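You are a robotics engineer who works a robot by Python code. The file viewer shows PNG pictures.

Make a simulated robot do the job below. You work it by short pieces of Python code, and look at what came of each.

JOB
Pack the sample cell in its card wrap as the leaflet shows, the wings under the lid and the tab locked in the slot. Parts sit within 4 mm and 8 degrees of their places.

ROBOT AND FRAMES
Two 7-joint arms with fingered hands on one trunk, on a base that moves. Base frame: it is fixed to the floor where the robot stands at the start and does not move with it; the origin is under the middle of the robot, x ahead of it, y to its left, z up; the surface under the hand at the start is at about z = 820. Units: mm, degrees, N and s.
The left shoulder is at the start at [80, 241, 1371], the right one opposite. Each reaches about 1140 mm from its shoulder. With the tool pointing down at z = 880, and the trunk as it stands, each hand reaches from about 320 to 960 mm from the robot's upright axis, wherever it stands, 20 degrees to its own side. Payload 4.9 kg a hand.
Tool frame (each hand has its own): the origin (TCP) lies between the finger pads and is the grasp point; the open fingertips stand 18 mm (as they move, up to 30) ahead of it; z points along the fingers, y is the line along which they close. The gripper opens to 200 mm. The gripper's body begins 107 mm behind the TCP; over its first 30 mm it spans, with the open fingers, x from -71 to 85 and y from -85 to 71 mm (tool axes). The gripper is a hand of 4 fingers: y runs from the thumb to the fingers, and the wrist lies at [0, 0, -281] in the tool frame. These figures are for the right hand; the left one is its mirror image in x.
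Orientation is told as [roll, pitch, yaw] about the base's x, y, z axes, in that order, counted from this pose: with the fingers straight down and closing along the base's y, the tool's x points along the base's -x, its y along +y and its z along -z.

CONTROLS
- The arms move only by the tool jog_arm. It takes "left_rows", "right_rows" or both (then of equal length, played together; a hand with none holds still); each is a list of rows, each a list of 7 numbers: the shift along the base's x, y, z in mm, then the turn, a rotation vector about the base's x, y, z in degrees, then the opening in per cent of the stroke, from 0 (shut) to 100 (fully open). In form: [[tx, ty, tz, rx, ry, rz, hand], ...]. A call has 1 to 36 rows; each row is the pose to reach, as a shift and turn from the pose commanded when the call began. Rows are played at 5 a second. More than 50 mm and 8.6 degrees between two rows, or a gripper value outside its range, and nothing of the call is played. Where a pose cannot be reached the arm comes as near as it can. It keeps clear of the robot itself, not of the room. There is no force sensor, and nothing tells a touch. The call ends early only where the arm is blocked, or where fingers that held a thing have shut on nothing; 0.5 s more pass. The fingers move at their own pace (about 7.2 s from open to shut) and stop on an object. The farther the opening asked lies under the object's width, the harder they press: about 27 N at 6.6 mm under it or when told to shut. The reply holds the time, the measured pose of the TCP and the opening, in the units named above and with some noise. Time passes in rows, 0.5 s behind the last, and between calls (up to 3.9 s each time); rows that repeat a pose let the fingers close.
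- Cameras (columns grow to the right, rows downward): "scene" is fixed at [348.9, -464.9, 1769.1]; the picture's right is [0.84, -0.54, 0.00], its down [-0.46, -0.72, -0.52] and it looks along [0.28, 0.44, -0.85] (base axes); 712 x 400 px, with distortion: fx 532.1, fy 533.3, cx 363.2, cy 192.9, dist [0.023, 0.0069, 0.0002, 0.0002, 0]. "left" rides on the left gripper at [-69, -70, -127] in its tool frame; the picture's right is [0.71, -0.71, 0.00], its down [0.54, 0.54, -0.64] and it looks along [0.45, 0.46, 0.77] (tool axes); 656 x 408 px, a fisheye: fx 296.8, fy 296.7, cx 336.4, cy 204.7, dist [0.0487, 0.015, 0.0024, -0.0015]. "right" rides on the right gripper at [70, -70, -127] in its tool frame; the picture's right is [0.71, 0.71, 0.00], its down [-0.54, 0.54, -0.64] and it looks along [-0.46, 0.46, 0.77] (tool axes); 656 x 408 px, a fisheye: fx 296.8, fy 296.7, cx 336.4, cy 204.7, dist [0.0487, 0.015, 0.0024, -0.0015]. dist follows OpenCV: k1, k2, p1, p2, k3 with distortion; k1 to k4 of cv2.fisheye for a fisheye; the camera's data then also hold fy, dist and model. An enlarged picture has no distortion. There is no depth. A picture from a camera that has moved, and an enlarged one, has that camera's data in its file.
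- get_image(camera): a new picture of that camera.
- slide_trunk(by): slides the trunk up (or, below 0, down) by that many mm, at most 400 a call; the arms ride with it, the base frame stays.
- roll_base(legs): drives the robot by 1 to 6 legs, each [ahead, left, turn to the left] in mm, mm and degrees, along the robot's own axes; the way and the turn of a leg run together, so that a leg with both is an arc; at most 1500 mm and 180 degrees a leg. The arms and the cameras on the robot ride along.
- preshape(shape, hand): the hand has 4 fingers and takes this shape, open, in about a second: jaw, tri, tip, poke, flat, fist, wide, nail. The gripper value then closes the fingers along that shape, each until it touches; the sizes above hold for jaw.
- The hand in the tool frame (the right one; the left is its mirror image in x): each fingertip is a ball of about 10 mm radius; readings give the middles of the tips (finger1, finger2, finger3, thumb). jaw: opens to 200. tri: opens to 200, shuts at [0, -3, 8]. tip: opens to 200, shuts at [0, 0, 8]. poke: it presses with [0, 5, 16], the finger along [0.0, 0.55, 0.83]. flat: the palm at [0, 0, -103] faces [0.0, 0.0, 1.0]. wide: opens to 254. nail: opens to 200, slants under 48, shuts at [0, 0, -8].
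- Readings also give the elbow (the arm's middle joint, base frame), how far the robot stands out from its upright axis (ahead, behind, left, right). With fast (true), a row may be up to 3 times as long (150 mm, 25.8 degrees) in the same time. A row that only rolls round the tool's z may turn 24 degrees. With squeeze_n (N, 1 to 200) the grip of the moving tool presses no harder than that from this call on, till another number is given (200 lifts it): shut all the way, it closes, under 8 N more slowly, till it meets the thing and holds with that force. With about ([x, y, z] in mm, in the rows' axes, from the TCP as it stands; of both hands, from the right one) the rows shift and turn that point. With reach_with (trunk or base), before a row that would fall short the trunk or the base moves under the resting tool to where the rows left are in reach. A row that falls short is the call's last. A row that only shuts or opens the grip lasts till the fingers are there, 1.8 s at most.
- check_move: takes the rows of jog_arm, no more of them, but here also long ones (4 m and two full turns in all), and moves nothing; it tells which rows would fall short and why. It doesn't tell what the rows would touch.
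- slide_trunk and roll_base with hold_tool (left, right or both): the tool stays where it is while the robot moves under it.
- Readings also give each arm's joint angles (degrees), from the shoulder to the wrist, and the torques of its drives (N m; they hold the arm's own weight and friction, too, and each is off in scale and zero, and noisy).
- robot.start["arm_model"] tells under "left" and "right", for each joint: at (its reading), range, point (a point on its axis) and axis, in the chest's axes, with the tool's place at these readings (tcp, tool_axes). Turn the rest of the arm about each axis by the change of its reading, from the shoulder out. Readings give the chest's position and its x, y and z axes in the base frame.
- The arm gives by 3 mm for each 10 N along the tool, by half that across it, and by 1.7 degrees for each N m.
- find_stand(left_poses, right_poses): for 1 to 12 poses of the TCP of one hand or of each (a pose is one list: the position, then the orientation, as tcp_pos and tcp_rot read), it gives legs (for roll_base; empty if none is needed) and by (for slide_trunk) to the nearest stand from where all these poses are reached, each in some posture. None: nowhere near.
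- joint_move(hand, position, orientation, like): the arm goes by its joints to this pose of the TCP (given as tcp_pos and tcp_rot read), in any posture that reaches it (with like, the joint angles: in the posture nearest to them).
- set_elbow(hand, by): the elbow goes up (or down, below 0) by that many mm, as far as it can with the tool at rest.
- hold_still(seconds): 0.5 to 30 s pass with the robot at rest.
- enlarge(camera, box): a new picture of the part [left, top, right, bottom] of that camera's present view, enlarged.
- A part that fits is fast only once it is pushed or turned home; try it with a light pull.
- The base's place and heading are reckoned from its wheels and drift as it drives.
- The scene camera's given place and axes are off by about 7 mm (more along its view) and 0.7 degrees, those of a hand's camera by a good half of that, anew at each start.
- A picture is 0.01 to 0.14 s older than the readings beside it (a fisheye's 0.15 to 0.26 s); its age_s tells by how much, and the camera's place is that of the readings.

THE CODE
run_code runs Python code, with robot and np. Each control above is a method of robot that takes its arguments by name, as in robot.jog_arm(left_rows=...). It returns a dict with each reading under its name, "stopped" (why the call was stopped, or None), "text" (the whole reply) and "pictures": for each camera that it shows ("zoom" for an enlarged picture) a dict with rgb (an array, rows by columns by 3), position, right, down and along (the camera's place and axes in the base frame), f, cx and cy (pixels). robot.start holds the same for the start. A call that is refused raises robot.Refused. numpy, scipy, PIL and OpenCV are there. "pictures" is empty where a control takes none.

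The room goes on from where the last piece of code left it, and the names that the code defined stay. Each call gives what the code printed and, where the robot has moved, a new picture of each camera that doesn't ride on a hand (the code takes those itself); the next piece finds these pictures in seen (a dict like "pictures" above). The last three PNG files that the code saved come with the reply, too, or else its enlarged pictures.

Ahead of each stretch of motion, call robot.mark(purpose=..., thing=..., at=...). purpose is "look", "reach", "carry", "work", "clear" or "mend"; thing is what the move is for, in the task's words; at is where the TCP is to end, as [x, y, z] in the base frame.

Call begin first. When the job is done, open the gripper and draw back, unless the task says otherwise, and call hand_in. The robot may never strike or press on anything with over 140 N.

Request:
begin()

```text
The code runs in /workdir/runs/start0.
clock: 0.0
left_tcp_pos: [610.2, 624.2, 1017.3]
left_tcp_rot: [0.0, 0.2, 0.0]
left_width: 199.8
left_shape: jaw
left_fingertips: [[-110.1, -0.2, 8.3], [0.2, 109.7, 7.7], [109.1, -0.2, 8.6], [-0.1, -109.3, 8.4]]
left_joint angles: [-8.3, 78.8, 87.3, 92.7, -78.7, -93.1, 6.1]
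left_joint torques: [-1.25, 28.36, -15.41, 0.2, 0.03, 0.15, 0.33]
left_elbow: [521.0, 219.4, 1285.8]
right_tcp_pos: [577.5, -356.5, 1073.5]
right_tcp_rot: [0.1, 0.2, -0.1]
right_width: 199.7
right_shape: jaw
right_fingertips: [[108.8, 0.1, 7.5], [0.1, 109.0, 8.1], [-109.0, 0.6, 8.1], [-0.1, -109.8, 8.2]]
right_joint angles: [69.0, 76.8, -82.9, 119.7, 81.7, -102.5, -41.0]
right_joint torques: [0.45, 22.89, 12.9, 2.14, -0.22, -0.39, -0.17]
right_elbow: [277.9, -634.9, 1274.9]
trunk travel left (down, up): [-388.0, 452.0]
robot x, y, heading: [0.1, 1.1, -0.2]
stands out: [732.0, 300.0, 745.0, 723.0]
chest position: [5.4, -1.8, 1371.3]
chest axes: [[1.0, 0.0, -0.0047], [0.0, 1.0, 0.0007], [0.0047, -0.0007, 1.0]]
at 0 s; pictures: scene
```

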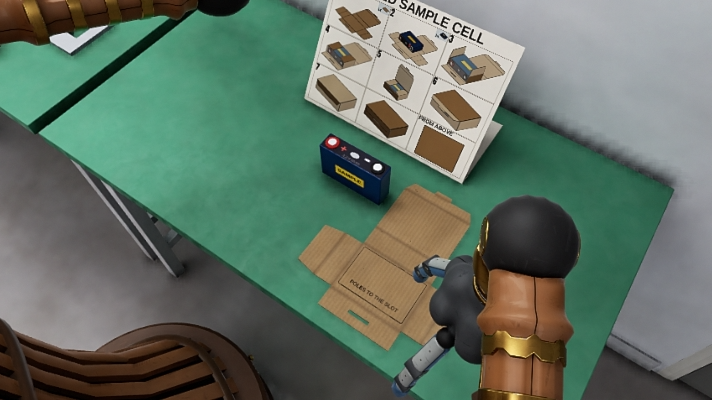

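```python
from PIL import Image
import cv2
print(robot.start.keys())
def save(p,name):
    Image.fromarray(np.asarray(p['rgb']).astype(np.uint8)).save(name)
r=robot.enlarge(camera='scene',box=[295,0,535,190]); z1=r['pictures']['zoom']; save(z1,'z1.png'); print(z1['rgb'].shape,{k:v for k,v in z1.items() if k!='rgb'})
r=robot.enlarge(camera='scene',box=[280,120,500,360]); z2=r['pictures']['zoom']; save(z2,'z2.png')
print(robot.start['arm_model'])
print({k:v for k,v in robot.start['pictures']['scene'].items() if k!='rgb'})
```

```text
dict_keys(['stopped', 'text', 'clock', 'left_tcp_pos', 'left_tcp_rot', 'left_width', 'left_shape', 'left_fingertips', 'left_joint angles', 'left_joint torques', 'left_elbow', 'right_tcp_pos', 'right_tcp_rot', 'right_width', 'right_shape', 'right_fingertips', 'right_joint angles', 'right_joint torques', 'right_elbow', 'trunk travel left (down, up)', 'robot x, y, heading', 'stands out', 'chest position', 'chest axes', 'pictures', 'arm_model'])
(398, 712, 3) {'position': array([ 348.9, -464.9, 1769.1]), 'right': array([ 0.8444, -0.5358,  0.    ]), 'down': array([-0.456 , -0.7187, -0.5249]), 'along': array([ 0.2812,  0.4432, -0.8512]), 'f': 1120.1, 'cx': 247.3, 'cy': 403.8, 'age_s': 0.052}
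{'left': {'at': [-8.25, 78.78, 87.3, 92.66, -78.69, -93.14, 6.14], 'range': [[-107.0, 107.0], [-66.0, 124.0], [-147.0, 147.0], [2.0, 147.0], [-164.0, 164.0], [-115.0, 115.0], [-172.0, 172.0]], 'point': [[73.1, 241.9, 110.6], [73.6, 241.9, 0.3], [204.0, 223.0, -25.1], [514.4, 219.7, -82.7], [569.0, 346.9, -83.2], [599.0, 625.6, -67.8], [599.6, 625.5, -137.8]], 'axis': [[-0.0047, 0.0007, 1.0], [-0.1435, -0.9896, 0.0], [-0.9716, 0.1409, 0.1899], [0.181, -0.0738, 0.9807], [-0.1069, -0.9928, -0.055], [0.9942, -0.1075, 0.0083], [-0.0083, 0.0008, 1.0]], 'slides': [False, False, False, False, False, False, False], 'tcp': [601.4, 625.4, -348.5], 'tool_axes': [[-1.0, 0.0004, -0.0083], [0.0005, 1.0, -0.0008], [0.0083, -0.0008, -1.0]]}, 'right': {'at': [69.0, 76.81, -82.86, 119.71, 81.7, -102.47, -41.03], 'range': [[-107.0, 107.0], [-66.0, 124.0], [-147.0, 147.0], [2.0, 147.0], [-164.0, 164.0], [-115.0, 115.0], [-172.0, 172.0]], 'point': [[73.1, -239.9, 111.0], [73.6, -240.0, 0.7], [120.6, -362.0, -29.7], [268.9, -632.9, -95.2], [385.2, -561.6, -71.6], [564.6, -354.8, -9.7], [565.2, -354.8, -79.7]], 'axis': [[0.0047, -0.0007, -1.0], [-0.9335, -0.3584, -0.0041], [0.35, -0.9091, -0.2259], [-0.0394, -0.2553, 0.9661], [0.6393, 0.7366, 0.2207], [0.7542, -0.6566, 0.0067], [0.0083, -0.0007, -1.0]], 'slides': [False, False, False, False, False, False, False], 'tcp': [566.9, -355.0, -290.4], 'tool_axes': [[-1.0, 0.0002, -0.0083], [0.0002, 1.0, -0.0007], [0.0083, -0.0007, -1.0]]}}
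{'position': array([ 348.9, -464.9, 1769.1]), 'right': array([ 0.8444, -0.5358,  0.    ]), 'down': array([-0.456 , -0.7187, -0.5249]), 'along': array([ 0.2812,  0.4432, -0.8512]), 'f': 532.1, 'cx': 363.2, 'cy': 192.9, 'fy': 533.3, 'dist': array([0.023 , 0.0069, 0.0002, 0.0002, 0.    ]), 'model': 'radial', 'age_s': 0.052}
at 0 s; pictures: z1.png, z2.png
```

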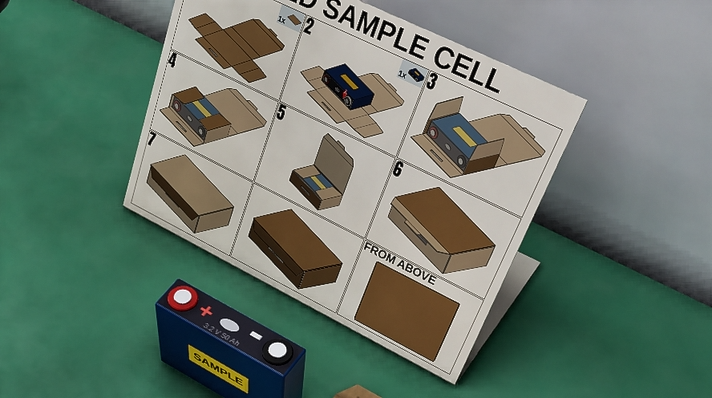

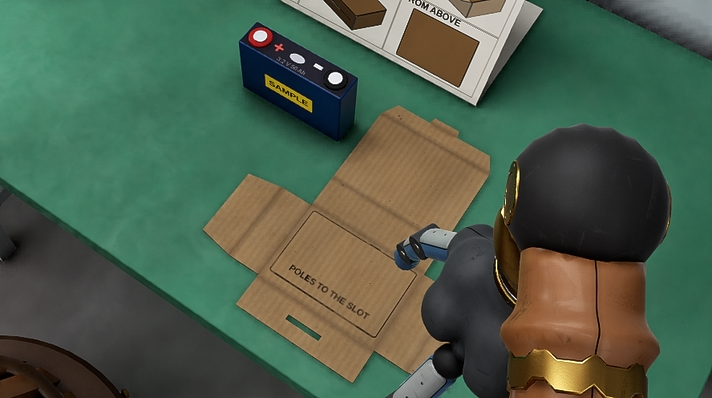

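```python
def zoom(box,name,cam='scene'):
    r=robot.enlarge(camera=cam,box=box); z=r['pictures']['zoom']; save(z,name); return z
a=zoom([325,0,445,68],'a.png'); b=zoom([410,35,530,135],'b.png'); c=zoom([305,35,425,120],'c.png')
```

```text
at 0 s; pictures: a.png, b.png, c.png
```

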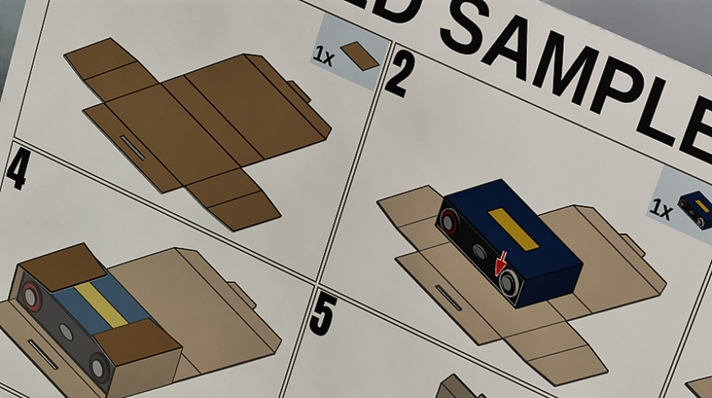

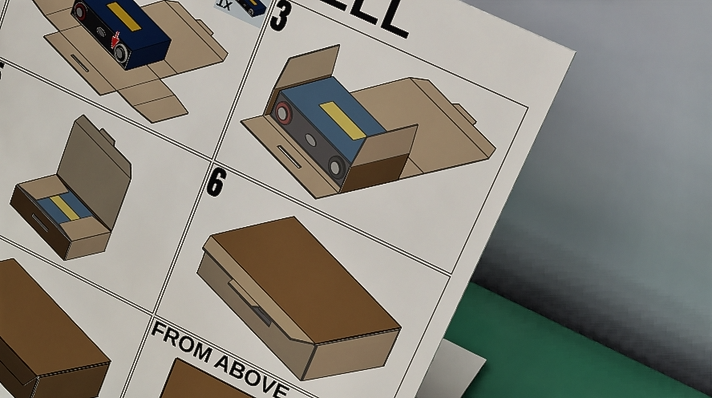

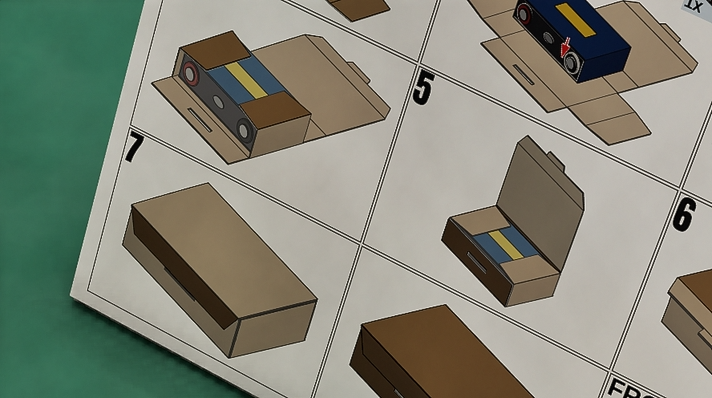

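```python
a=zoom([310,70,430,140],'a.png'); b=zoom([380,170,500,250],'b.png'); c=zoom([295,220,455,360],'c.png')
```

```text
at 0 s; pictures: a.png, b.png, c.png
```

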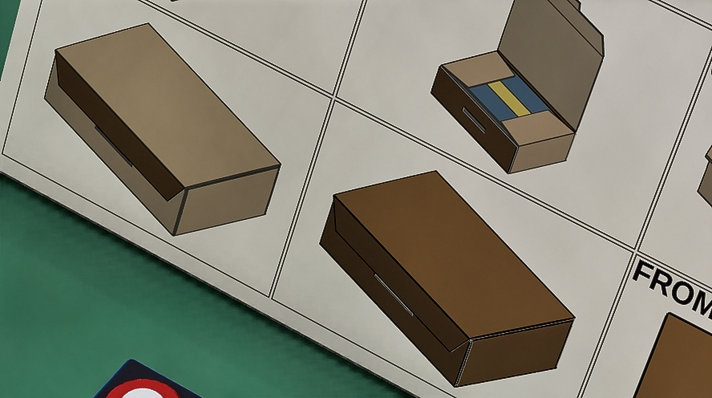

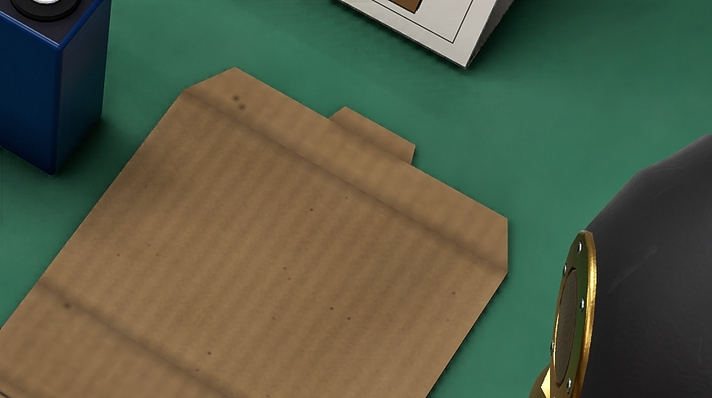

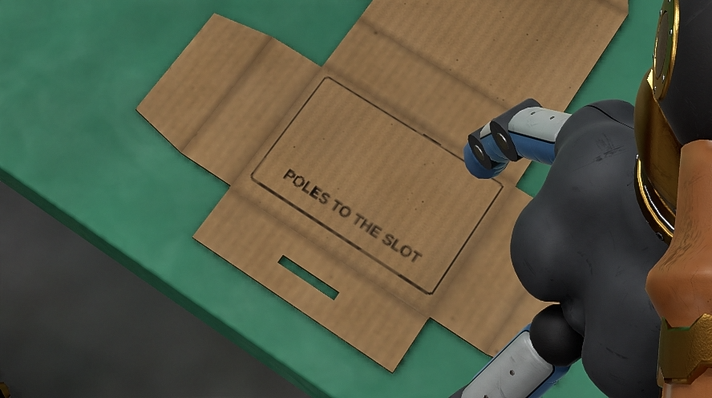

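```python
L=robot.get_image(camera='left')['pictures']['left']; save(L,'L.png')
Rr=robot.get_image(camera='right')['pictures']['right']; save(Rr,'R.png')
zc=zoom([300,120,420,210],'zc.png')
print({k:v for k,v in Rr.items() if k!='rgb'})
```

```text
{'position': array([ 507.2, -426.9, 1201.3]), 'right': array([-0.7076,  0.7066,  0.0015]), 'down': array([0.5419, 0.5414, 0.6429]), 'along': array([ 0.4535,  0.4558, -0.7659]), 'f': 296.8, 'cx': 336.4, 'cy': 204.7, 'fy': 296.7, 'dist': array([ 0.0487,  0.015 ,  0.0024, -0.0015]), 'model': 'fisheye', 'age_s': 0.199}
at 0 s; pictures: L.png, R.png, zc.png
```

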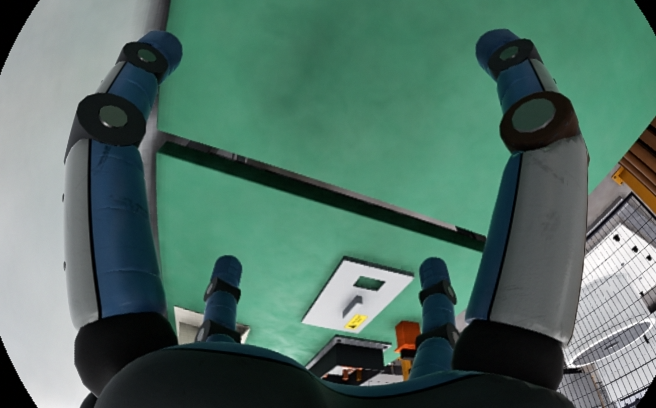

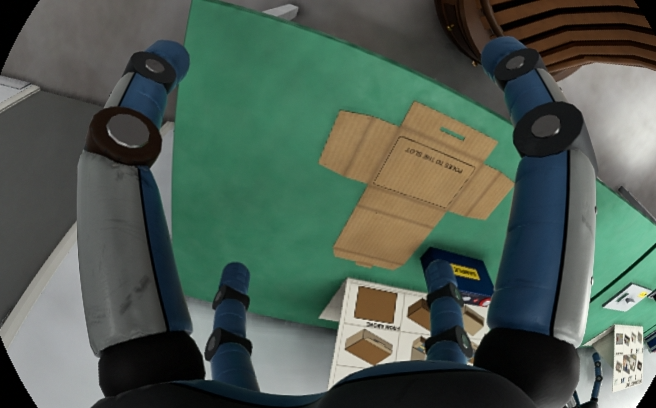

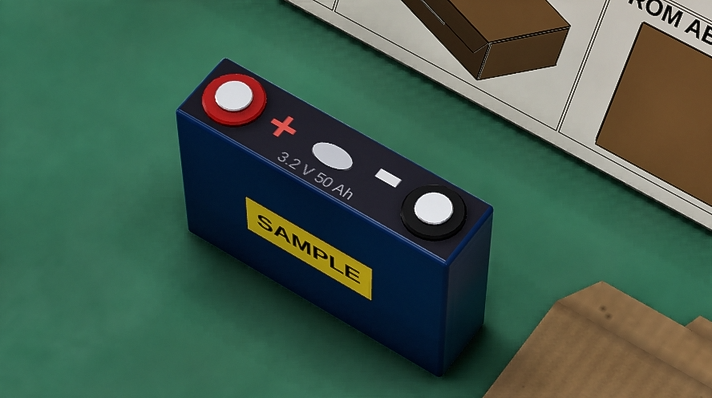

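```python
from scipy.spatial.transform import Rotation as Rot
np.set_printoptions(precision=1,suppress=True)
def ray(p,u,v):
    fx=p['f']; fy=p.get('fy',fx)
    K=np.array([[fx,0,p['cx']],[0,fy,p['cy']],[0,0,1.]])
    pt=np.array([[[u,v]]],float)
    m=p.get('model')
    if m=='fisheye': xy=cv2.fisheye.undistortPoints(pt,K,np.array(p['dist'],float))[0,0]
    elif m=='radial': xy=cv2.undistortPoints(pt,K,np.array(p['dist'],float))[0,0]
    else: xy=np.array([(u-p['cx'])/fx,(v-p['cy'])/fy])
    d=xy[0]*np.array(p['right'])+xy[1]*np.array(p['down'])+np.array(p['along'])
    return np.array(p['position'],float),d/np.linalg.norm(d)
def onz(p,u,v,z):
    o,d=ray(p,u,v); return o+d*(z-o[2])/d[2]
def proj(p,P):
    P=np.atleast_2d(np.array(P,float))-np.array(p['position'])
    c=np.stack([P@np.array(p['right']),P@np.array(p['down']),P@np.array(p['along'])],1)
    fx=p['f']; fy=p.get('fy',fx)
    K=np.array([[fx,0,p['cx']],[0,fy,p['cy']],[0,0,1.]])
    m=p.get('model')
    if m=='fisheye': uv=cv2.fisheye.projectPoints(c[None],np.zeros(3),np.zeros(3),K,np.array(p['dist'],float))[0][0]
    elif m=='radial': uv=cv2.projectPoints(c,np.zeros(3),np.zeros(3),K,np.array(p['dist'],float))[0][:,0]
    else: uv=np.stack([fx*c[:,0]/c[:,2]+p['cx'],fy*c[:,1]/c[:,2]+p['cy']],1)
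    return uv
def tri(*obs):
    A=np.zeros((3,3));b=np.zeros(3);rs=[]
    for p,u,v in obs:
        o,d=ray(p,u,v);M=np.eye(3)-np.outer(d,d);A+=M;b+=M@o;rs.append((o,M))
    X=np.linalg.solve(A,b); return X,[round(float(np.linalg.norm(M@(X-o))),1) for o,M in rs]
zr=zoom([305,90,525,280],'zr.png','right')
zr2=zoom([400,230,520,320],'zr2.png','right')
print(zr['rgb'].shape)
```

```text
(656, 656, 3)
at 0 s; pictures: zr.png, zr2.png
```

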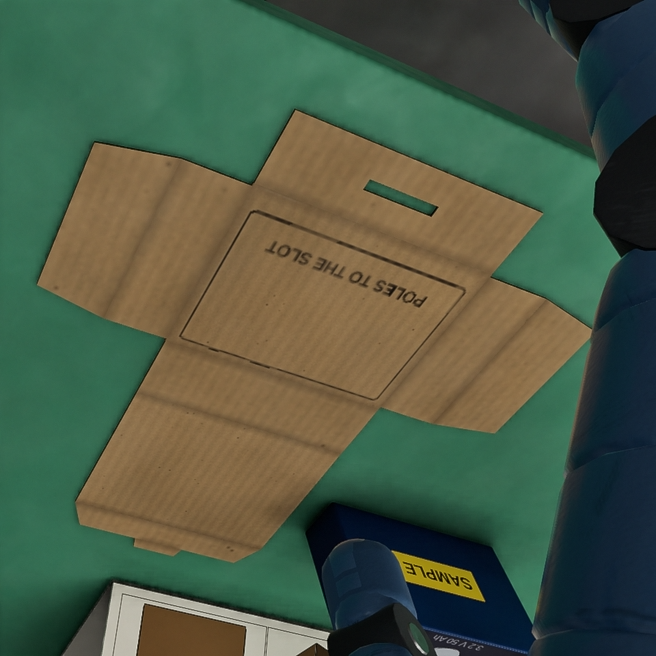

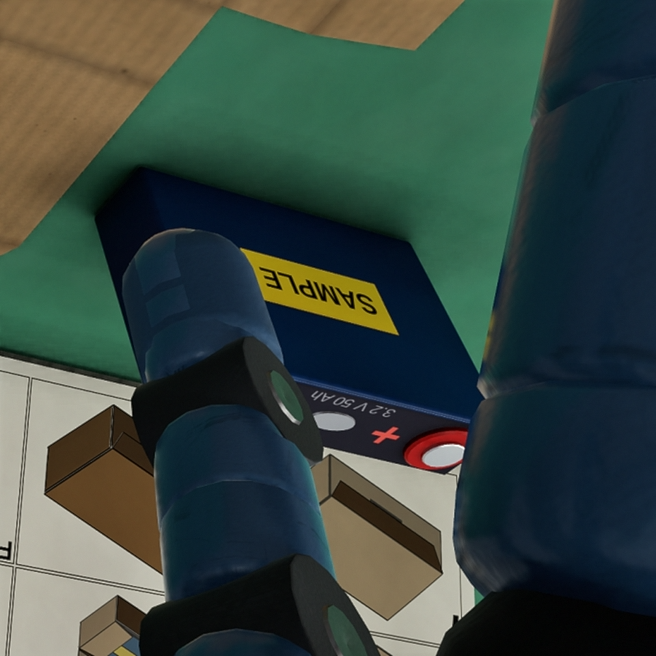

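```python
sb,sc=b,c
pairs={'FL':((sc,193,237),(zr,543,213)),'FR':((sc,393,372),(zr,296,110)),'bFL':((sc,230,185),(zr,491,277)),'bFR':((sc,430,317),(zr,253,184)),
'bBL':((sc,322,67),(zr,381,408)),'bBR':((sc,516,187),(zr,165,338)),'wLF':((sc,136,109),(zr,592,329)),'wLB':((sc,214,13),(zr,496,432)),
'sLF':((sc,181,153),(zr,543,295)),'sLB':((sc,272,37),(zr,440,426)),'lidL':((sb,182,92),(zr,262,547)),'flapL':((sb,235,67),(zr,237,562)),
'flapR':((sb,508,219),(zr,80,525)),'lidR':((sb,508,272),(zr,76,500)),'tabL':((sb,345,106),(zr,175,555)),'tabR':((sb,416,146),(zr,134,547)),
'cellFRb':((zc,441,377),(zr2,141,167)),'cellFLb':((zc,189,231),(zr2,411,242)),'cellBRb':((zc,485,322),(zr2,95,214)),'plus':((zc,283,126),(zr2,385,435)),'vent':((zc,332,156),(zr2,334,421)),'red':((zc,234,95),(zr2,443,456))}
for k,(o1,o2) in pairs.items():
    X,e=tri(o1,o2); print(k,X,e,'| scene',onz(*o1,822)[:2],'right',onz(*o2,822)[:2])
```

```text
FL [ 464.  -134.7  843.9] [4.6, 4.6] | scene [ 462.5 -129.3] right [ 465.4 -113.7]
FR [ 521.3 -276.7  861.8] [5.5, 5.5] | scene [ 523.7 -271.3] right [ 528.3 -255.7]
bFL [ 500.8 -118.8  846.6] [3.9, 3.9] | scene [ 501.  -111.2] right [504.2 -95.2]
bFR [ 555.5 -264.8  871. ] [4.0, 4.0] | scene [ 562.6 -255.1] right [ 567.1 -239.1]
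bBL [592.3 -84.1 855. ] [2.1, 2.1] | scene [598.9 -70.7] right [602.7 -50.8]
bBR [ 643.5 -227.9  874.7] [0.8, 0.8] | scene [ 660.  -213.8] right [ 666.5 -195.9]
wLF [475.9 -35.5 837.8] [3.3, 3.3] | scene [474.9 -29.6] right [477.6 -16.5]
wLB [553.6  -5.8 846.5] [1.8, 1.8] | scene [557.1   6. ] right [558.7  24.2]
sLF [485.9 -79.2 838. ] [3.5, 3.5] | scene [484.9 -74.1] right [488.2 -61.8]
sLB [574.4 -48.5 858.1] [1.4, 1.4] | scene [581.8 -32.2] right [583.   -8.1]
lidL [727.4 -24.8 853.7] [1.1, 1.1] | scene [741.6  -9.8] right [746.2  11.9]
flapL [749.8 -27.9 857.2] [2.3, 2.3] | scene [767.8 -11.5] right [771.9  13.2]
flapR [ 795.7 -145.2  864.4] [3.0, 3.0] | scene [ 819.3 -131.8] right [ 828.7 -108.4]
lidR [ 782.2 -162.6  861.3] [3.2, 3.2] | scene [ 804.  -151.2] right [ 810.7 -130.6]
tabL [776.3 -66.9 857.6] [2.5, 2.5] | scene [795.5 -52.2] right [801.2 -29. ]
tabR [787.2 -98.9 862. ] [2.3, 2.3] | scene [808.8 -83.8] right [817.5 -59.5]
cellFRb [663.  -30.  853.9] [0.3, 0.3] | scene [673.6 -14.8] right [677.6   6.5]
cellFLb [609.8 104.1 846. ] [0.8, 0.8] | scene [615.7 118.8] right [617.6 140.3]
cellBRb [695.8 -14.9 850.9] [0.9, 0.9] | scene [707.7  -0.8] right [710.2  19. ]
plus [645.8  74.3 936.1] [0.2, 0.2] | scene [686.7 148.1] right [705.2 289.8]
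vent [654.3  48.  937.9] [0.6, 0.6] | scene [697.6 119.5] right [718.1 256.8]
red [635.2  98.  939.5] [0.1, 0.1] | scene [675.9 177.8] right [692.5 333.6]
at 0 s; pictures: none, as the robot has not moved
```

```python
s1=zoom([290,218,410,285],'s1.png'); s2=zoom([305,285,425,352],'s2.png'); s3=zoom([420,75,500,135],'s3.png')
```

```text
at 0 s; pictures: s1.png, s2.png, s3.png
```

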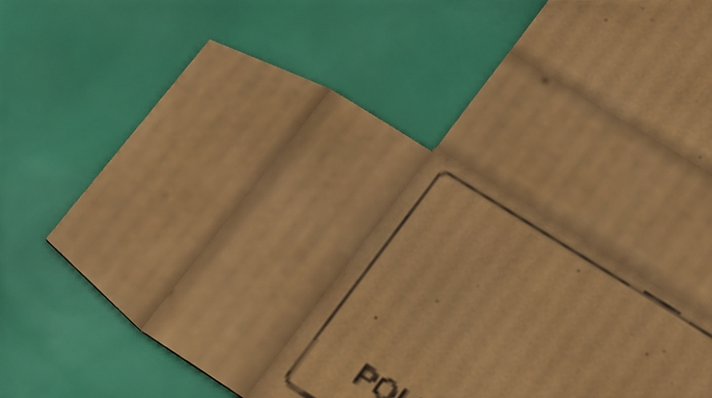

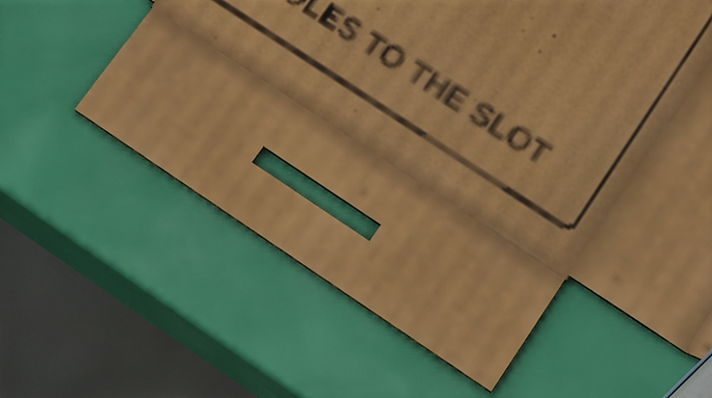

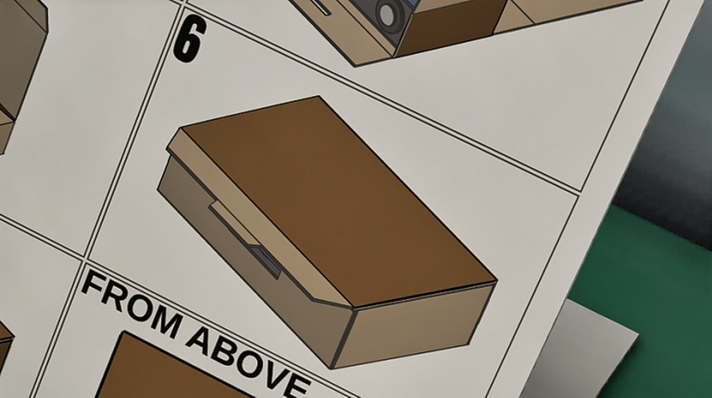

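```python
r1=zoom([312,100,412,190],'r1.png','right'); r2=zoom([395,95,515,225],'r2.png','right'); r3=zoom([325,180,445,280],'r3.png','right')
```

```text
at 0 s; pictures: r1.png, r2.png, r3.png
```

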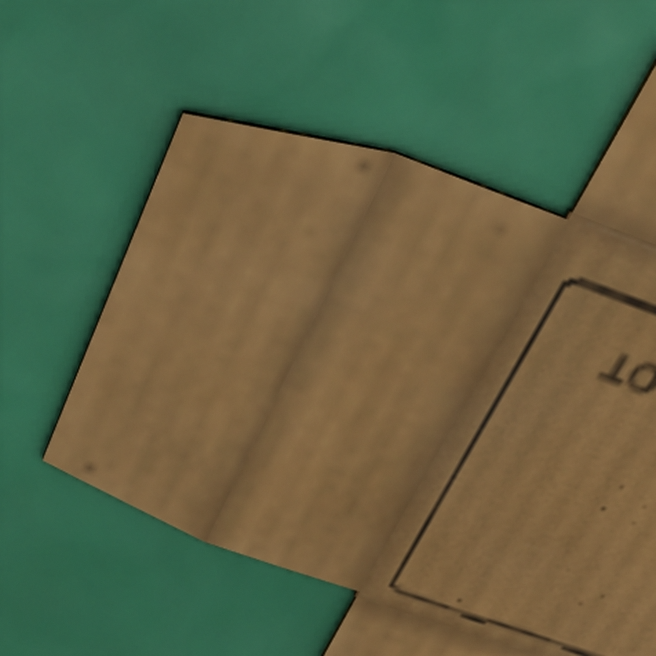

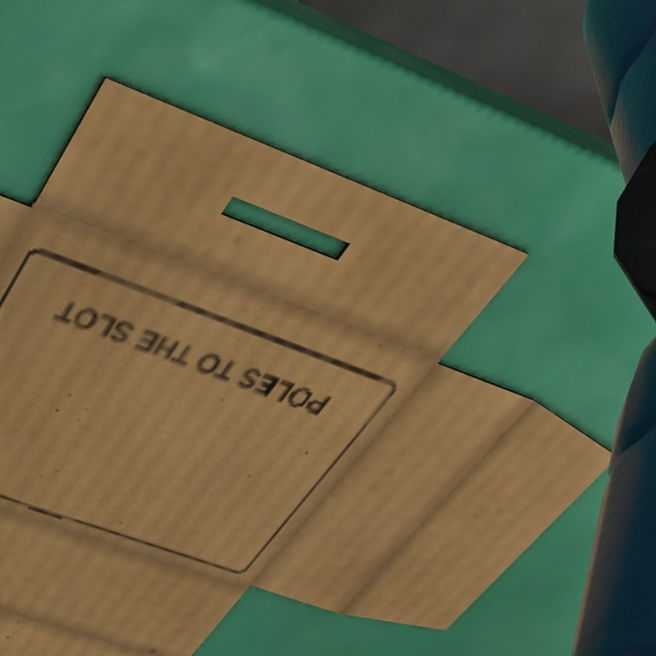

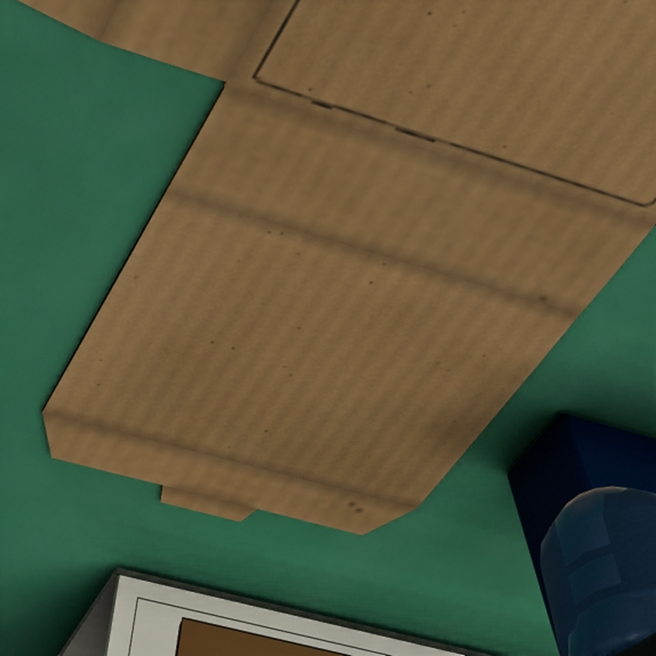

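```python
from scipy.optimize import least_squares
def blank_pts(q):
    W,D=q['W'],q['D']; P={}
    rad=np.radians
    def chain(start,segs):
        out=[];s,z,a=start,0,0
        for L_,an in segs:
            a+=rad(an); s+=L_*np.cos(a); z+=L_*np.sin(a); out.append((s,z))
        return out
    for S,sg in(('L',1),('R',-1)):
        P['bF'+S]=[-D/2,sg*W/2,0];P['bB'+S]=[D/2,sg*W/2,0]
        P['oF'+S]=[q['o0'],sg*q['oW']/2,0];P['oB'+S]=[q['o1'],sg*q['oW']/2,0]
        (s,z),=chain(D/2,[(q['Hf'],q['af'])]);P['F'+S]=[-s,sg*W/2,z]
        (s,z),=chain(D/2,[(q['sl0'],q['af'])]);P['si'+S]=[-s,sg*q['slW']/2,z]
        (s,z),=chain(D/2,[(q['sl1'],q['af'])]);P['so'+S]=[-s,sg*q['slW']/2,z]
        c_=chain(W/2,[(q['Hs'],q['as'+S]),(q['Lw'],q['aw'+S])])
        for F,g in(('F',-1),('B',1)):
            P['s'+S+F]=[g*q['Ds']/2,sg*c_[0][0],c_[0][1]];P['w'+S+F]=[g*(q['Ds']/2-q['tp']),sg*c_[1][0],c_[1][1]]
        c_=chain(D/2,[(q['Hb'],q['ab']),(q['Ll'],q['al']),(q['Lf'],q['afl']),(q['Lt'],q['at'])])
        P['bk'+S]=[c_[0][0],sg*W/2,c_[0][1]];P['lid'+S]=[c_[1][0],sg*W/2,c_[1][1]]
        P['flap'+S]=[c_[2][0],sg*(W/2-q['ch']),c_[2][1]];P['tb'+S]=[c_[2][0],sg*q['tW0']/2,c_[2][1]];P['tt'+S]=[c_[3][0],sg*q['tW1']/2,c_[3][1]]
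    Rz=Rot.from_euler('z',q['yaw'],degrees=True)
    return {k:Rz.apply(v)+[q['cx'],q['cy'],q['z']] for k,v in P.items()}
def corr(p,e):
    p=dict(p); Rm=np.stack([p['right'],p['down'],p['along']],1)
    p['position']=np.array(p['position'])+Rm@np.array(e[:3])
    Rm=Rm@Rot.from_rotvec(np.radians(e[3:6])).as_matrix()
    p['right'],p['down'],p['along']=Rm.T; return p
obs0=[('scene',s1,dict(wLF=(47,240),wLB=(210,40),sLF=(141,329),sLB=(329,88),bBL=(434,151),oBL=(444,171),oFL=(285,380))),
('scene',s2,dict(FL=(76,110),FR=(491,391),bFR=(568,277),bFL=(153,1),siL=(264,146),siR=(381,225),soR=(371,241),soL=(252,162),oFR=(571,229),sRF=(688,353))),
('scene',sb,dict(lidL=(182,92),flapL=(235,67),tbL=(329,118),ttL=(345,106),ttR=(416,146),tbR=(412,165),flapR=(508,219),lidR=(508,272))),
('right',r1,dict(wRF=(183,113),wRB=(44,459),sRF=(392,152),sRB=(207,541),bFR=(568,216),bBR=(357,591),oFR=(569,279),oBR=(391,586))),
('right',r2,dict(FR=(105,78),FL=(528,255),bFR=(33,205),bFL=(439,363),sLF=(534,399),wLF=(612,454),wLB=(447,630),sLB=(341,613),bBL=(251,586),soR=(232,196),soL=(350,243),siL=(339,260),siR=(221,213),oFL=(398,385),oBL=(244,574),oFR=(33,249))),
('right',r3,dict(bBR=(225,81),lidR=(43,410),flapR=(51,457),tbR=(163,485),ttR=(161,501),ttL=(241,521),tbL=(257,509),flapL=(363,534),lidL=(419,508),bkR=(167,190),bkL=(578,317)))]
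q0=dict(cx=585,cy=-146,yaw=23,z=822,W=157,D=108,Ds=108,o0=-45,o1=50,oW=148,Hf=43,af=5,sl0=18,sl1=24,slW=42,Hs=42,asL=5,asR=5,Lw=45,awL=5,awR=5,tp=7,Hb=44,ab=0,Ll=110,al=0,Lf=22,afl=0,Lt=12,at=0,ch=10,tW0=40,tW1=36)
keys=list(q0)
def res(x):
    q=dict(zip(keys,x)); E={'scene':x[-12:-6],'right':x[-6:]}; P=blank_pts(q); r=[]
    for cam,p,d in obs0:
        pc=corr(p,E[cam])
        r+=list((proj(pc,[P[k] for k in d])-np.array(list(d.values()))).ravel()/1.2)
    r+=list(E['scene']/[5,5,8,.5,.5,.5])+list(E['right']/[3,3,4,.3,.3,.3])+[(q['z']-822)/3]
    return np.array(r)
sol=least_squares(res,np.r_[list(q0.values()),np.zeros(12)])
sd=np.sqrt(np.diag(np.linalg.inv(sol.jac.T@sol.jac)))
print(sol.cost,len(sol.fun))
for k,v,s in zip(keys,sol.x,sd): print(k,round(v,1),'+-',round(s,1),end='; ')
print(np.round(sol.x[-12:],2).tolist())
q1=dict(zip(keys,sol.x)); E={'scene':sol.x[-12:-6],'right':sol.x[-6:],'left':np.zeros(6)}
```

```text
39.204168908022446 133
cx 581.9 +- 3.5; cy -151.6 +- 3.6; yaw 23.7 +- 0.3; z 822.4 +- 2.8; W 155.6 +- 1.2; D 106.8 +- 0.9; Ds 105.6 +- 0.9; o0 -40.7 +- 0.4; o1 48.9 +- 0.5; oW 141.5 +- 1.1; Hf 42.3 +- 0.4; af -0.0 +- 0.7; sl0 19.0 +- 0.3; sl1 25.0 +- 0.3; slW 44.2 +- 0.4; Hs 41.9 +- 0.4; asL -1.1 +- 0.7; asR 0.3 +- 0.7; Lw 44.5 +- 0.4; awL 0.5 +- 1.2; awR 0.2 +- 1.3; tp 8.0 +- 0.2; Hb 46.3 +- 0.6; ab -1.2 +- 0.8; Ll 110.2 +- 1.1; al 1.3 +- 1.0; Lf 23.2 +- 0.6; afl -1.4 +- 1.9; Lt 8.9 +- 0.6; at 3.1 +- 5.5; ch 12.1 +- 0.3; tW0 39.9 +- 0.6; tW1 34.2 +- 0.6; [-2.9, -4.07, 3.77, 0.24, -0.19, -0.47, -1.35, -1.4, -0.53, 0.56, 0.01, 0.18]
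at 0 s; pictures: none, as the robot has not moved
```

```python
f1=zoom([120,25,205,100],'f1.png','right'); f2=zoom([195,250,275,330],'f2.png','right'); f3=zoom([375,330,465,400],'f3.png','scene')
S0=robot.start['pictures']['scene']
Sc=corr(S0,E['scene'])
for nm,uv,z in[('edge1',(38,134),820),('edge2',(300,316),820),('cornerBR',(674,190),820),('edgeR',(578,398),820),('leafL',(305,98),820),('leafR',(462,183),820),('leafRb',(503,125),820)]:
    print(nm,onz(Sc,*uv,z))
for uv in[(0,193),(300,385)]: print(onz(corr(s2,E['scene']),*uv,820))
Rc=corr(Rr,E['right'])
for uv in[(195,0),(340,36),(480,100),(172,292)]: print(onz(Rc,*uv,820))
```

```text
edge1 [128.2 555.  820. ]
edge2 [ 424.  -122.4  820. ]
cornerBR [1217.9 -295.   820. ]
edgeR [ 755.2 -493.7  820. ]
leafL [684.7 337.1 820. ]
leafR [853.5 -48.1 820. ]
leafRb [1028.5   27.9  820. ]
[ 430.4 -129.7  820. ]
[ 478.2 -228.9  820. ]
[ 621.2 -554.9  820. ]
[ 538.2 -389.8  820. ]
[ 452.1 -197.9  820. ]
[1229.2 -301.1  820. ]
at 0 s; pictures: f1.png, f2.png, f3.png
```

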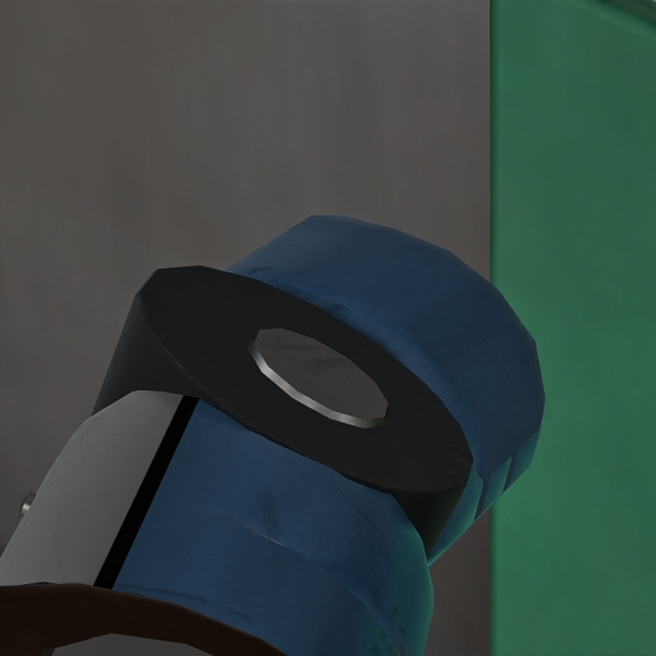

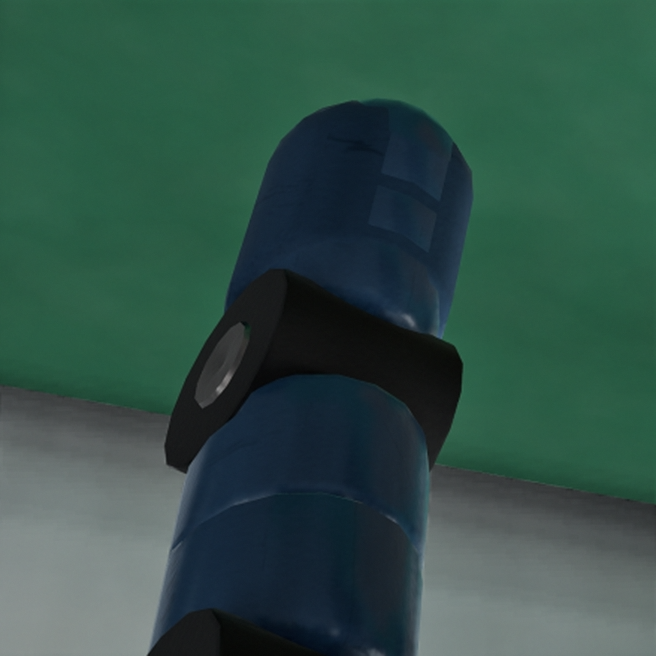

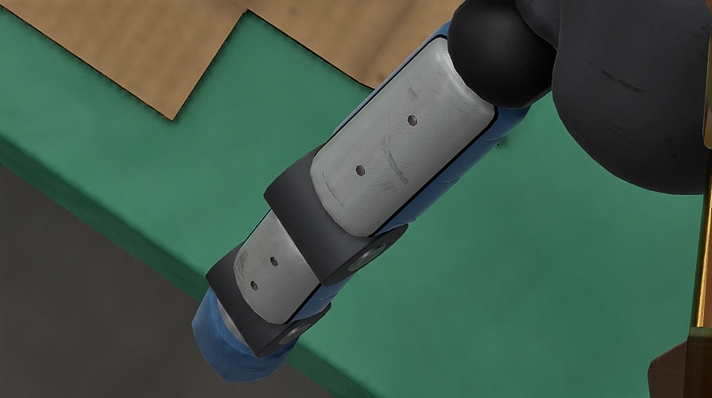

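```python
def toB(P,q=None):
    q=q or q1
    return Rot.from_euler('z',-q['yaw'],degrees=True).apply(np.array(P,float)-[q['cx'],q['cy'],0])
def fromB(P,q=None):
    q=q or q1
    return Rot.from_euler('z',q['yaw'],degrees=True).apply(np.array(P,float))+[q['cx'],q['cy'],0]
def cell_pts(x,z0=820.5):
    cx,cy,yaw,T,W,H=x[:6]; Rz=Rot.from_euler('z',yaw,degrees=True); P={}
    for F,g in(('F',-1),('B',1)):
        for S,sg in(('L',1),('R',-1)):
            for t,h in(('b',0),('t',H)):
                P['c'+F+S+t]=Rz.apply([g*T/2,sg*W/2,h])+[cx,cy,z0]
    P['red']=Rz.apply([0,x[6],H+x[7]])+[cx,cy,z0];P['blk']=Rz.apply([0,-x[6],H+x[7]])+[cx,cy,z0];P['vent']=np.array([cx,cy,z0+H+.5])
    return P
obsc=[('scene',zc,dict(cFLt=(176,110),cBLt=(225,57),cBRt=(495,207),cFRt=(447,264),cFRb=(441,378),cFLb=(188,232),cBRb=(485,323),red=(234,95),blk=(434,208),vent=(332,156))),
('right',zr2,dict(cFRb=(141,166),cFLb=(412,241),cBRb=(94,214),red=(443,456),vent=(334,421)))]
def resc(x):
    P=cell_pts(x);r=[]
    for cam,p,d in obsc: r+=list((proj(corr(p,E[cam]),[P[k] for k in d])-np.array(list(d.values()))).ravel())
    return np.array(r)
sc_=least_squares(resc,[660,60,23,37,145,90,55,5]);print(sc_.x,sc_.fun, toB([*sc_.x[:2],0]))
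# leaflet top right corner: assume same Y as its bottom right corner
o,d=ray(Sc,524,47);oB=toB(o);dB=toB(o+d)-oB;print(oB+dB*(-14.4-oB[1])/dB[1])
print(toB([0,0,0]),toB([80,241,0]),toB([80,-241,0]),toB(robot.start['left_tcp_pos']),toB(robot.start['right_tcp_pos']),toB(S0['position']))
```

```text
[661.5  71.9  23.6  37.2 146.6  97.   53.7   4.4] [-0.9  0.2 -0.8 -0.5 -1.3 -0.6 -0.2  0.8 -0.3  1.   0.9 -0.8 -0.7  0.2
  0.3  1.8 -0.9  0.5  0.3  1.  -1.6 -1.  -1.6  1.5 -0.2  3.   1.7  0.6
 -1.1  0.9] [162.7 172.8   0. ]
[ 430.7  -14.4 1090.4]
[-472.   372.6    0. ] [-301.9  561.2    0. ] [-495.5  119.8    0. ] [ 337.6  699.1 1017.3] [ -86.3 -185.9 1073.5] [-339.2 -193.3 1769.1]
at 0 s; pictures: none, as the robot has not moved
```

```python
R0=np.diag([-1.,1,-1])
def Rof(rot): return Rot.from_euler('xyz',rot,degrees=True)
YAW=q1['yaw']
def RB(rx=0,ry=0,yaw=0):
    # hand turned by yaw about its own vertical, then leaned about the blank's X and Y
    return Rot.from_euler('z',YAW,degrees=True)*Rot.from_rotvec(np.radians([rx,ry,0]))*Rot.from_euler('z',yaw,degrees=True)
st=robot.start
cmd={h:[np.array(st[h+'_tcp_pos'],float),Rof(st[h+'_tcp_rot']),100.] for h in('left','right')}
def row(h,p,R,g): return [*map(float,np.array(p)-cmd[h][0]),*map(float,np.degrees((R*cmd[h][1].inv()).as_rotvec())),float(g)]
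for h in('left','right'):
    rows=[row(h,fromB([169,173,1020]),RB(0,17),85),row(h,fromB([169,173,877]),RB(0,17),85),row(h,fromB([96,173,853]),RB(),70),row(h,fromB([0,0,855]),RB(),70)]
    r=robot.check_move(**{h+'_rows':rows}); print(h,r['text'])
am=st['arm_model']
def fk(h,qd,s=None,full=False):
    s=s or st; m=am[h]; T=np.eye(4); pts=[]
    for a0,a,p,ax in zip(m['at'],qd,m['point'],m['axis']):
        pts.append(T[:3,:3]@p+T[:3,3])
        Rm=Rot.from_rotvec(np.radians(a-a0)*np.array(ax)/np.linalg.norm(ax)).as_matrix(); J=np.eye(4);J[:3,:3]=Rm;J[:3,3]=np.array(p)-Rm@p;T=T@J
    C=np.array(s['chest axes']).T;c0=np.array(s['chest position'])
    P=C@(T[:3,:3]@m['tcp']+T[:3,3])+c0; A=C@T[:3,:3]@np.array(m['tool_axes']).T
    return (P,A,[C@p+c0 for p in pts]) if full else (P,A)
for h in('left','right'): print(fk(h,st[h+'_joint angles']))
```

```text
left every row is in reach
left fingertips at the last pose, as now bent (base frame): [[682.0, -107.0, 847.0], [537.0, -50.0, 847.0], [481.0, -195.0, 847.0], [626.0, -252.0, 847.0]]
right every row is in reach
right fingertips at the last pose, as now bent (base frame): [[480.0, -195.0, 848.0], [536.0, -51.0, 848.0], [680.0, -107.0, 849.0], [625.0, -251.0, 849.0]]
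(array([ 605.3,  623.7, 1020.6]), array([[-1.,  0.,  0.],
       [ 0.,  1.,  0.],
       [-0.,  0., -1.]]))
(array([ 570.7, -356.7, 1077.6]), array([[-1.,  0.,  0.],
       [ 0.,  1., -0.],
       [-0., -0., -1.]]))
at 0 s; pictures: scene
```

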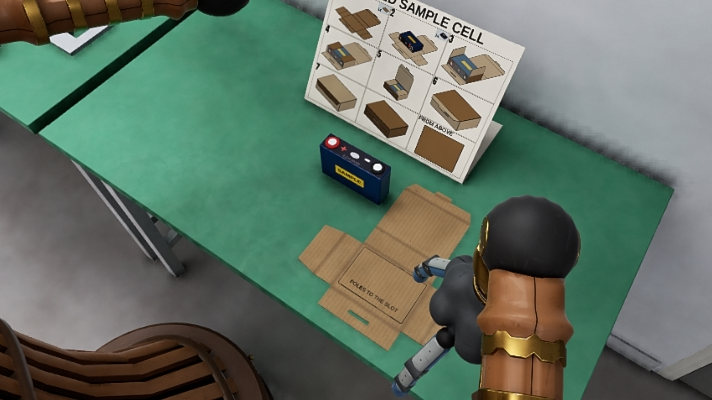

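```python
from scipy.spatial.transform import Slerp
last=st; LOG=[]
def path(h,wps,step=30,dstep=6,n=None,ease=True):
    P=[cmd[h][0]];Rs=[cmd[h][1]];G=[cmd[h][2]]
    for p,R,g in wps:
        P.append(P[-1] if p is None else fromB(p));Rs.append(Rs[-1] if R is None else R);G.append(G[-1] if g is None else g)
    d=[max(np.linalg.norm(P[i+1]-P[i])/step,np.degrees((Rs[i+1]*Rs[i].inv()).magnitude())/dstep,1e-3) for i in range(len(P)-1)]
    T=np.r_[0,np.cumsum(d)]; n=n or max(1,int(np.ceil(T[-1]*(1.25 if ease else 1))))
    s=np.arange(1,n+1)/n
    if ease: s=.5*s+.5*(3*s**2-2*s**3)
    s=np.clip(s*T[-1],0,T[-1]); sl=Slerp(T,Rot.concatenate(Rs)); P=np.array(P)
    return [(np.array([np.interp(t,T,P[:,k]) for k in range(3)]),sl(t),float(np.interp(t,T,G))) for t in s]
def tips(h,r=None):
    r=r or last; A=Rof(r[h+'_tcp_rot']).as_matrix()@R0
    return np.array([toB(np.array(r[h+'_tcp_pos'])+A@t) for t in r[h+'_fingertips']])
def report(hs=('left','right'),r=None):
    r=r or last
    if r['stopped']: print('STOPPED',r['stopped'])
    for h in hs:
        print(h,'B',toB(r[h+'_tcp_pos']),'err',toB(r[h+'_tcp_pos'])-toB(cmd[h][0]),'rot',r[h+'_tcp_rot'],'w',r[h+'_width'],'\n  tips',r[h+'_fingertips'],'\n  q',r[h+'_joint angles'],'tq',r[h+'_joint torques'],'elbow',toB(r[h+'_elbow']))
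def play(left=None,right=None,quiet=False,**kw):
    global last
    pl={h:list(p) for h,p in(('left',left),('right',right)) if p}
    n=max(len(p) for p in pl.values())
    for h in pl: pl[h]+=[pl[h][-1]]*(n-len(pl[h]))
    for i in range(0,n,36):
        r=robot.jog_arm(**{h+'_rows':[row(h,*x) for x in p[i:i+36]] for h,p in pl.items()},**kw); last=r; LOG.append(r)
        if r['stopped']:
            print(r['text'])
            for h in pl: cmd[h]=[np.array(r[h+'_tcp_pos'],float),Rof(r[h+'_tcp_rot']),pl[h][i:i+36][-1][2]]
            break
        for h,p in pl.items(): cmd[h]=list(p[i:i+36][-1])
    if not quiet: report(pl.keys())
    return r
def mark(purpose,thing,pB): robot.mark(purpose=purpose,thing=thing,at=[float(v) for v in fromB(pB)])
def pic(cam,name=None):
    p=robot.get_image(camera=cam)['pictures'][cam]
    if name: save(p,name)
    return p
mark('reach','sample cell',[169,173,877])
play(left=path('left',[([170,480,1020],RB(0,3,-10),95),([150,290,1010],RB(0,8,0),90)],step=38))
L1=pic('left','L1.png'); stL1=last
```

```text
left B [ 151.1  290.2 1010.4] err [1.1 0.2 0.4] rot [0.1, 7.8, 23.6] w 178.8 
  tips [[-100.5, 0.0, 8.5], [0.0, 99.7, 8.8], [99.9, 0.0, 8.3], [-0.5, -100.0, 7.8]] 
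  q [-57.8, 81.6, 93.8, 110.3, -84.4, -96.0, 60.6] tq [-1.32, 25.98, -15.09, -1.35, -0.39, -0.18, 0.47] elbow [-194.5  128.8 1301.2]
at 4 s; pictures: scene, L1.png
```

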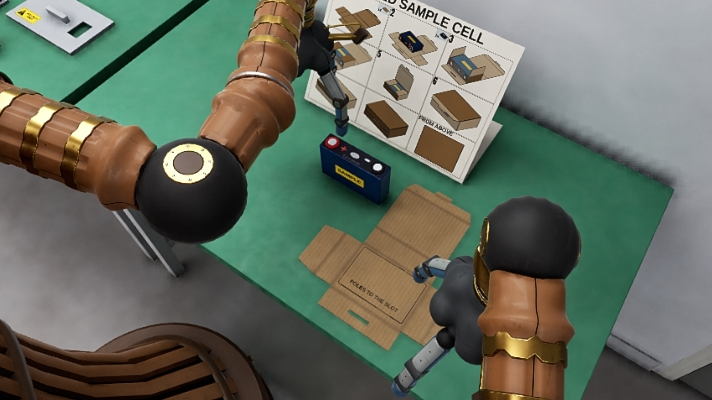

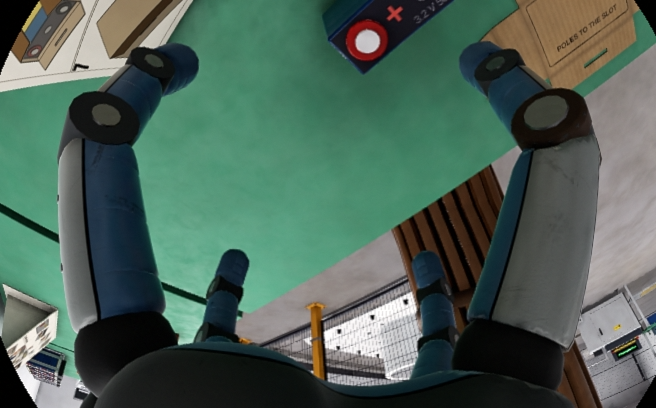

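```python
l1a=zoom([310,0,470,90],'l1a.png','left'); l1b=zoom([510,0,650,100],'l1b.png','left')
play(left=path('left',[([195,173,960],RB(0,17,0),88)],step=32))
L2=pic('left','L2.png'); stL2=last
```

```text
left B [193.4 173.5 960.7] err [-1.6  0.5  0.7] rot [0.1, 16.8, 23.4] w 174.5 
  tips [[-97.3, 0.1, 8.4], [0.3, 97.1, 8.2], [96.6, -0.1, 8.1], [0.1, -96.3, 8.3]] 
  q [-49.9, 81.1, 97.0, 82.2, -84.8, -98.3, 80.0] tq [-1.3, 32.08, -14.57, -0.65, -0.21, -0.56, 0.33] elbow [-138.9  147.  1298.1]
at 6 s; pictures: scene, l1a.png, l1b.png, L2.png
```

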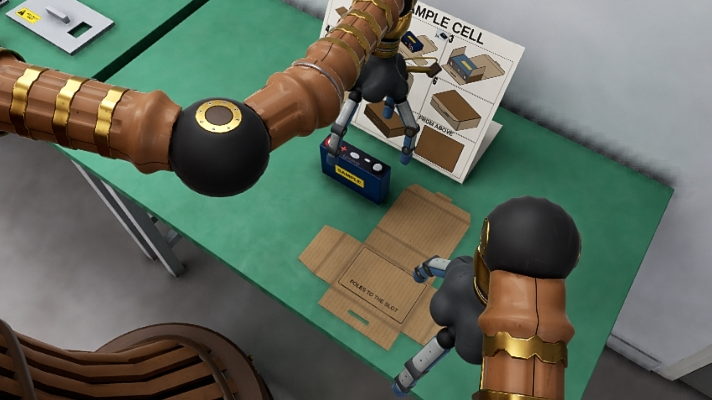

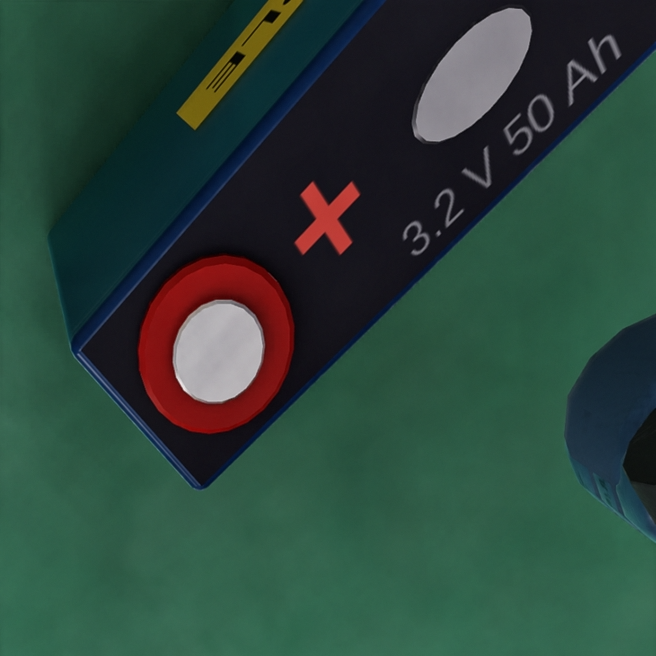

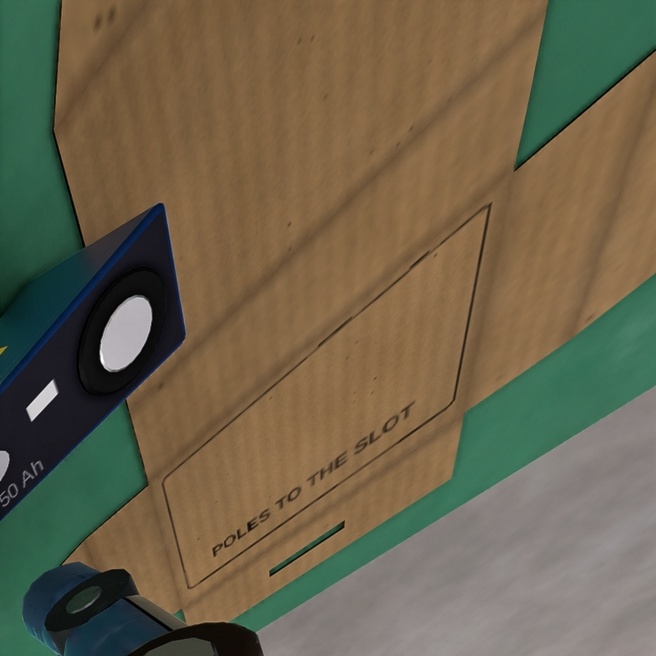

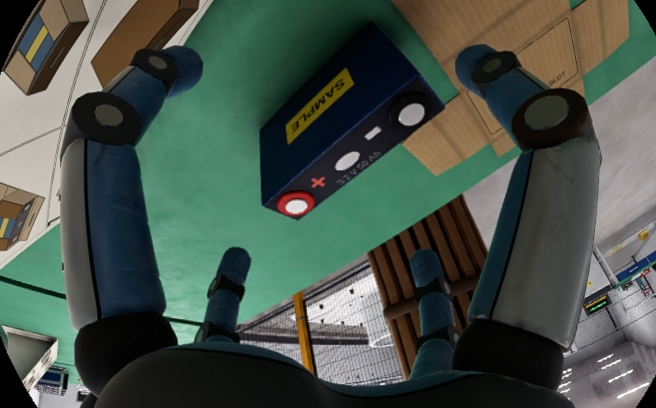

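```python
np.set_printoptions(precision=3)
for p in(Rr,zr,r1,r2,L1,l1a,l1b): print(p['position'],p['along'],p['f'],p['cx'],p['cy'])
np.set_printoptions(precision=1)
l2a=zoom([245,10,455,230],'l2a.png','left'); l2b=zoom([390,10,610,190],'l2b.png','left'); s4=zoom([310,100,430,170],'s4.png')
```

```text
[ 507.2 -426.9 1201.3] [ 0.454  0.456 -0.766] 296.8 336.4 204.7
[ 507.2 -426.9 1201.3] [ 0.454  0.456 -0.766] 759.6 84.0 390.8
[ 507.2 -426.9 1201.3] [ 0.454  0.456 -0.766] 1851.6 157.8 719.1
[ 507.2 -426.9 1201.3] [ 0.454  0.456 -0.766] 1294.8 -254.7 556.9
[ 709.5  145.1 1124.3] [-0.69   0.198 -0.696] 296.8 336.4 204.7
[ 709.5  145.1 1124.3] [-0.69   0.198 -0.696] 994.8 102.5 953.2
[ 709.5  145.1 1124.3] [-0.69   0.198 -0.696] 377.5 -153.6 809.3
at 6 s; pictures: l2a.png, l2b.png, s4.png
```

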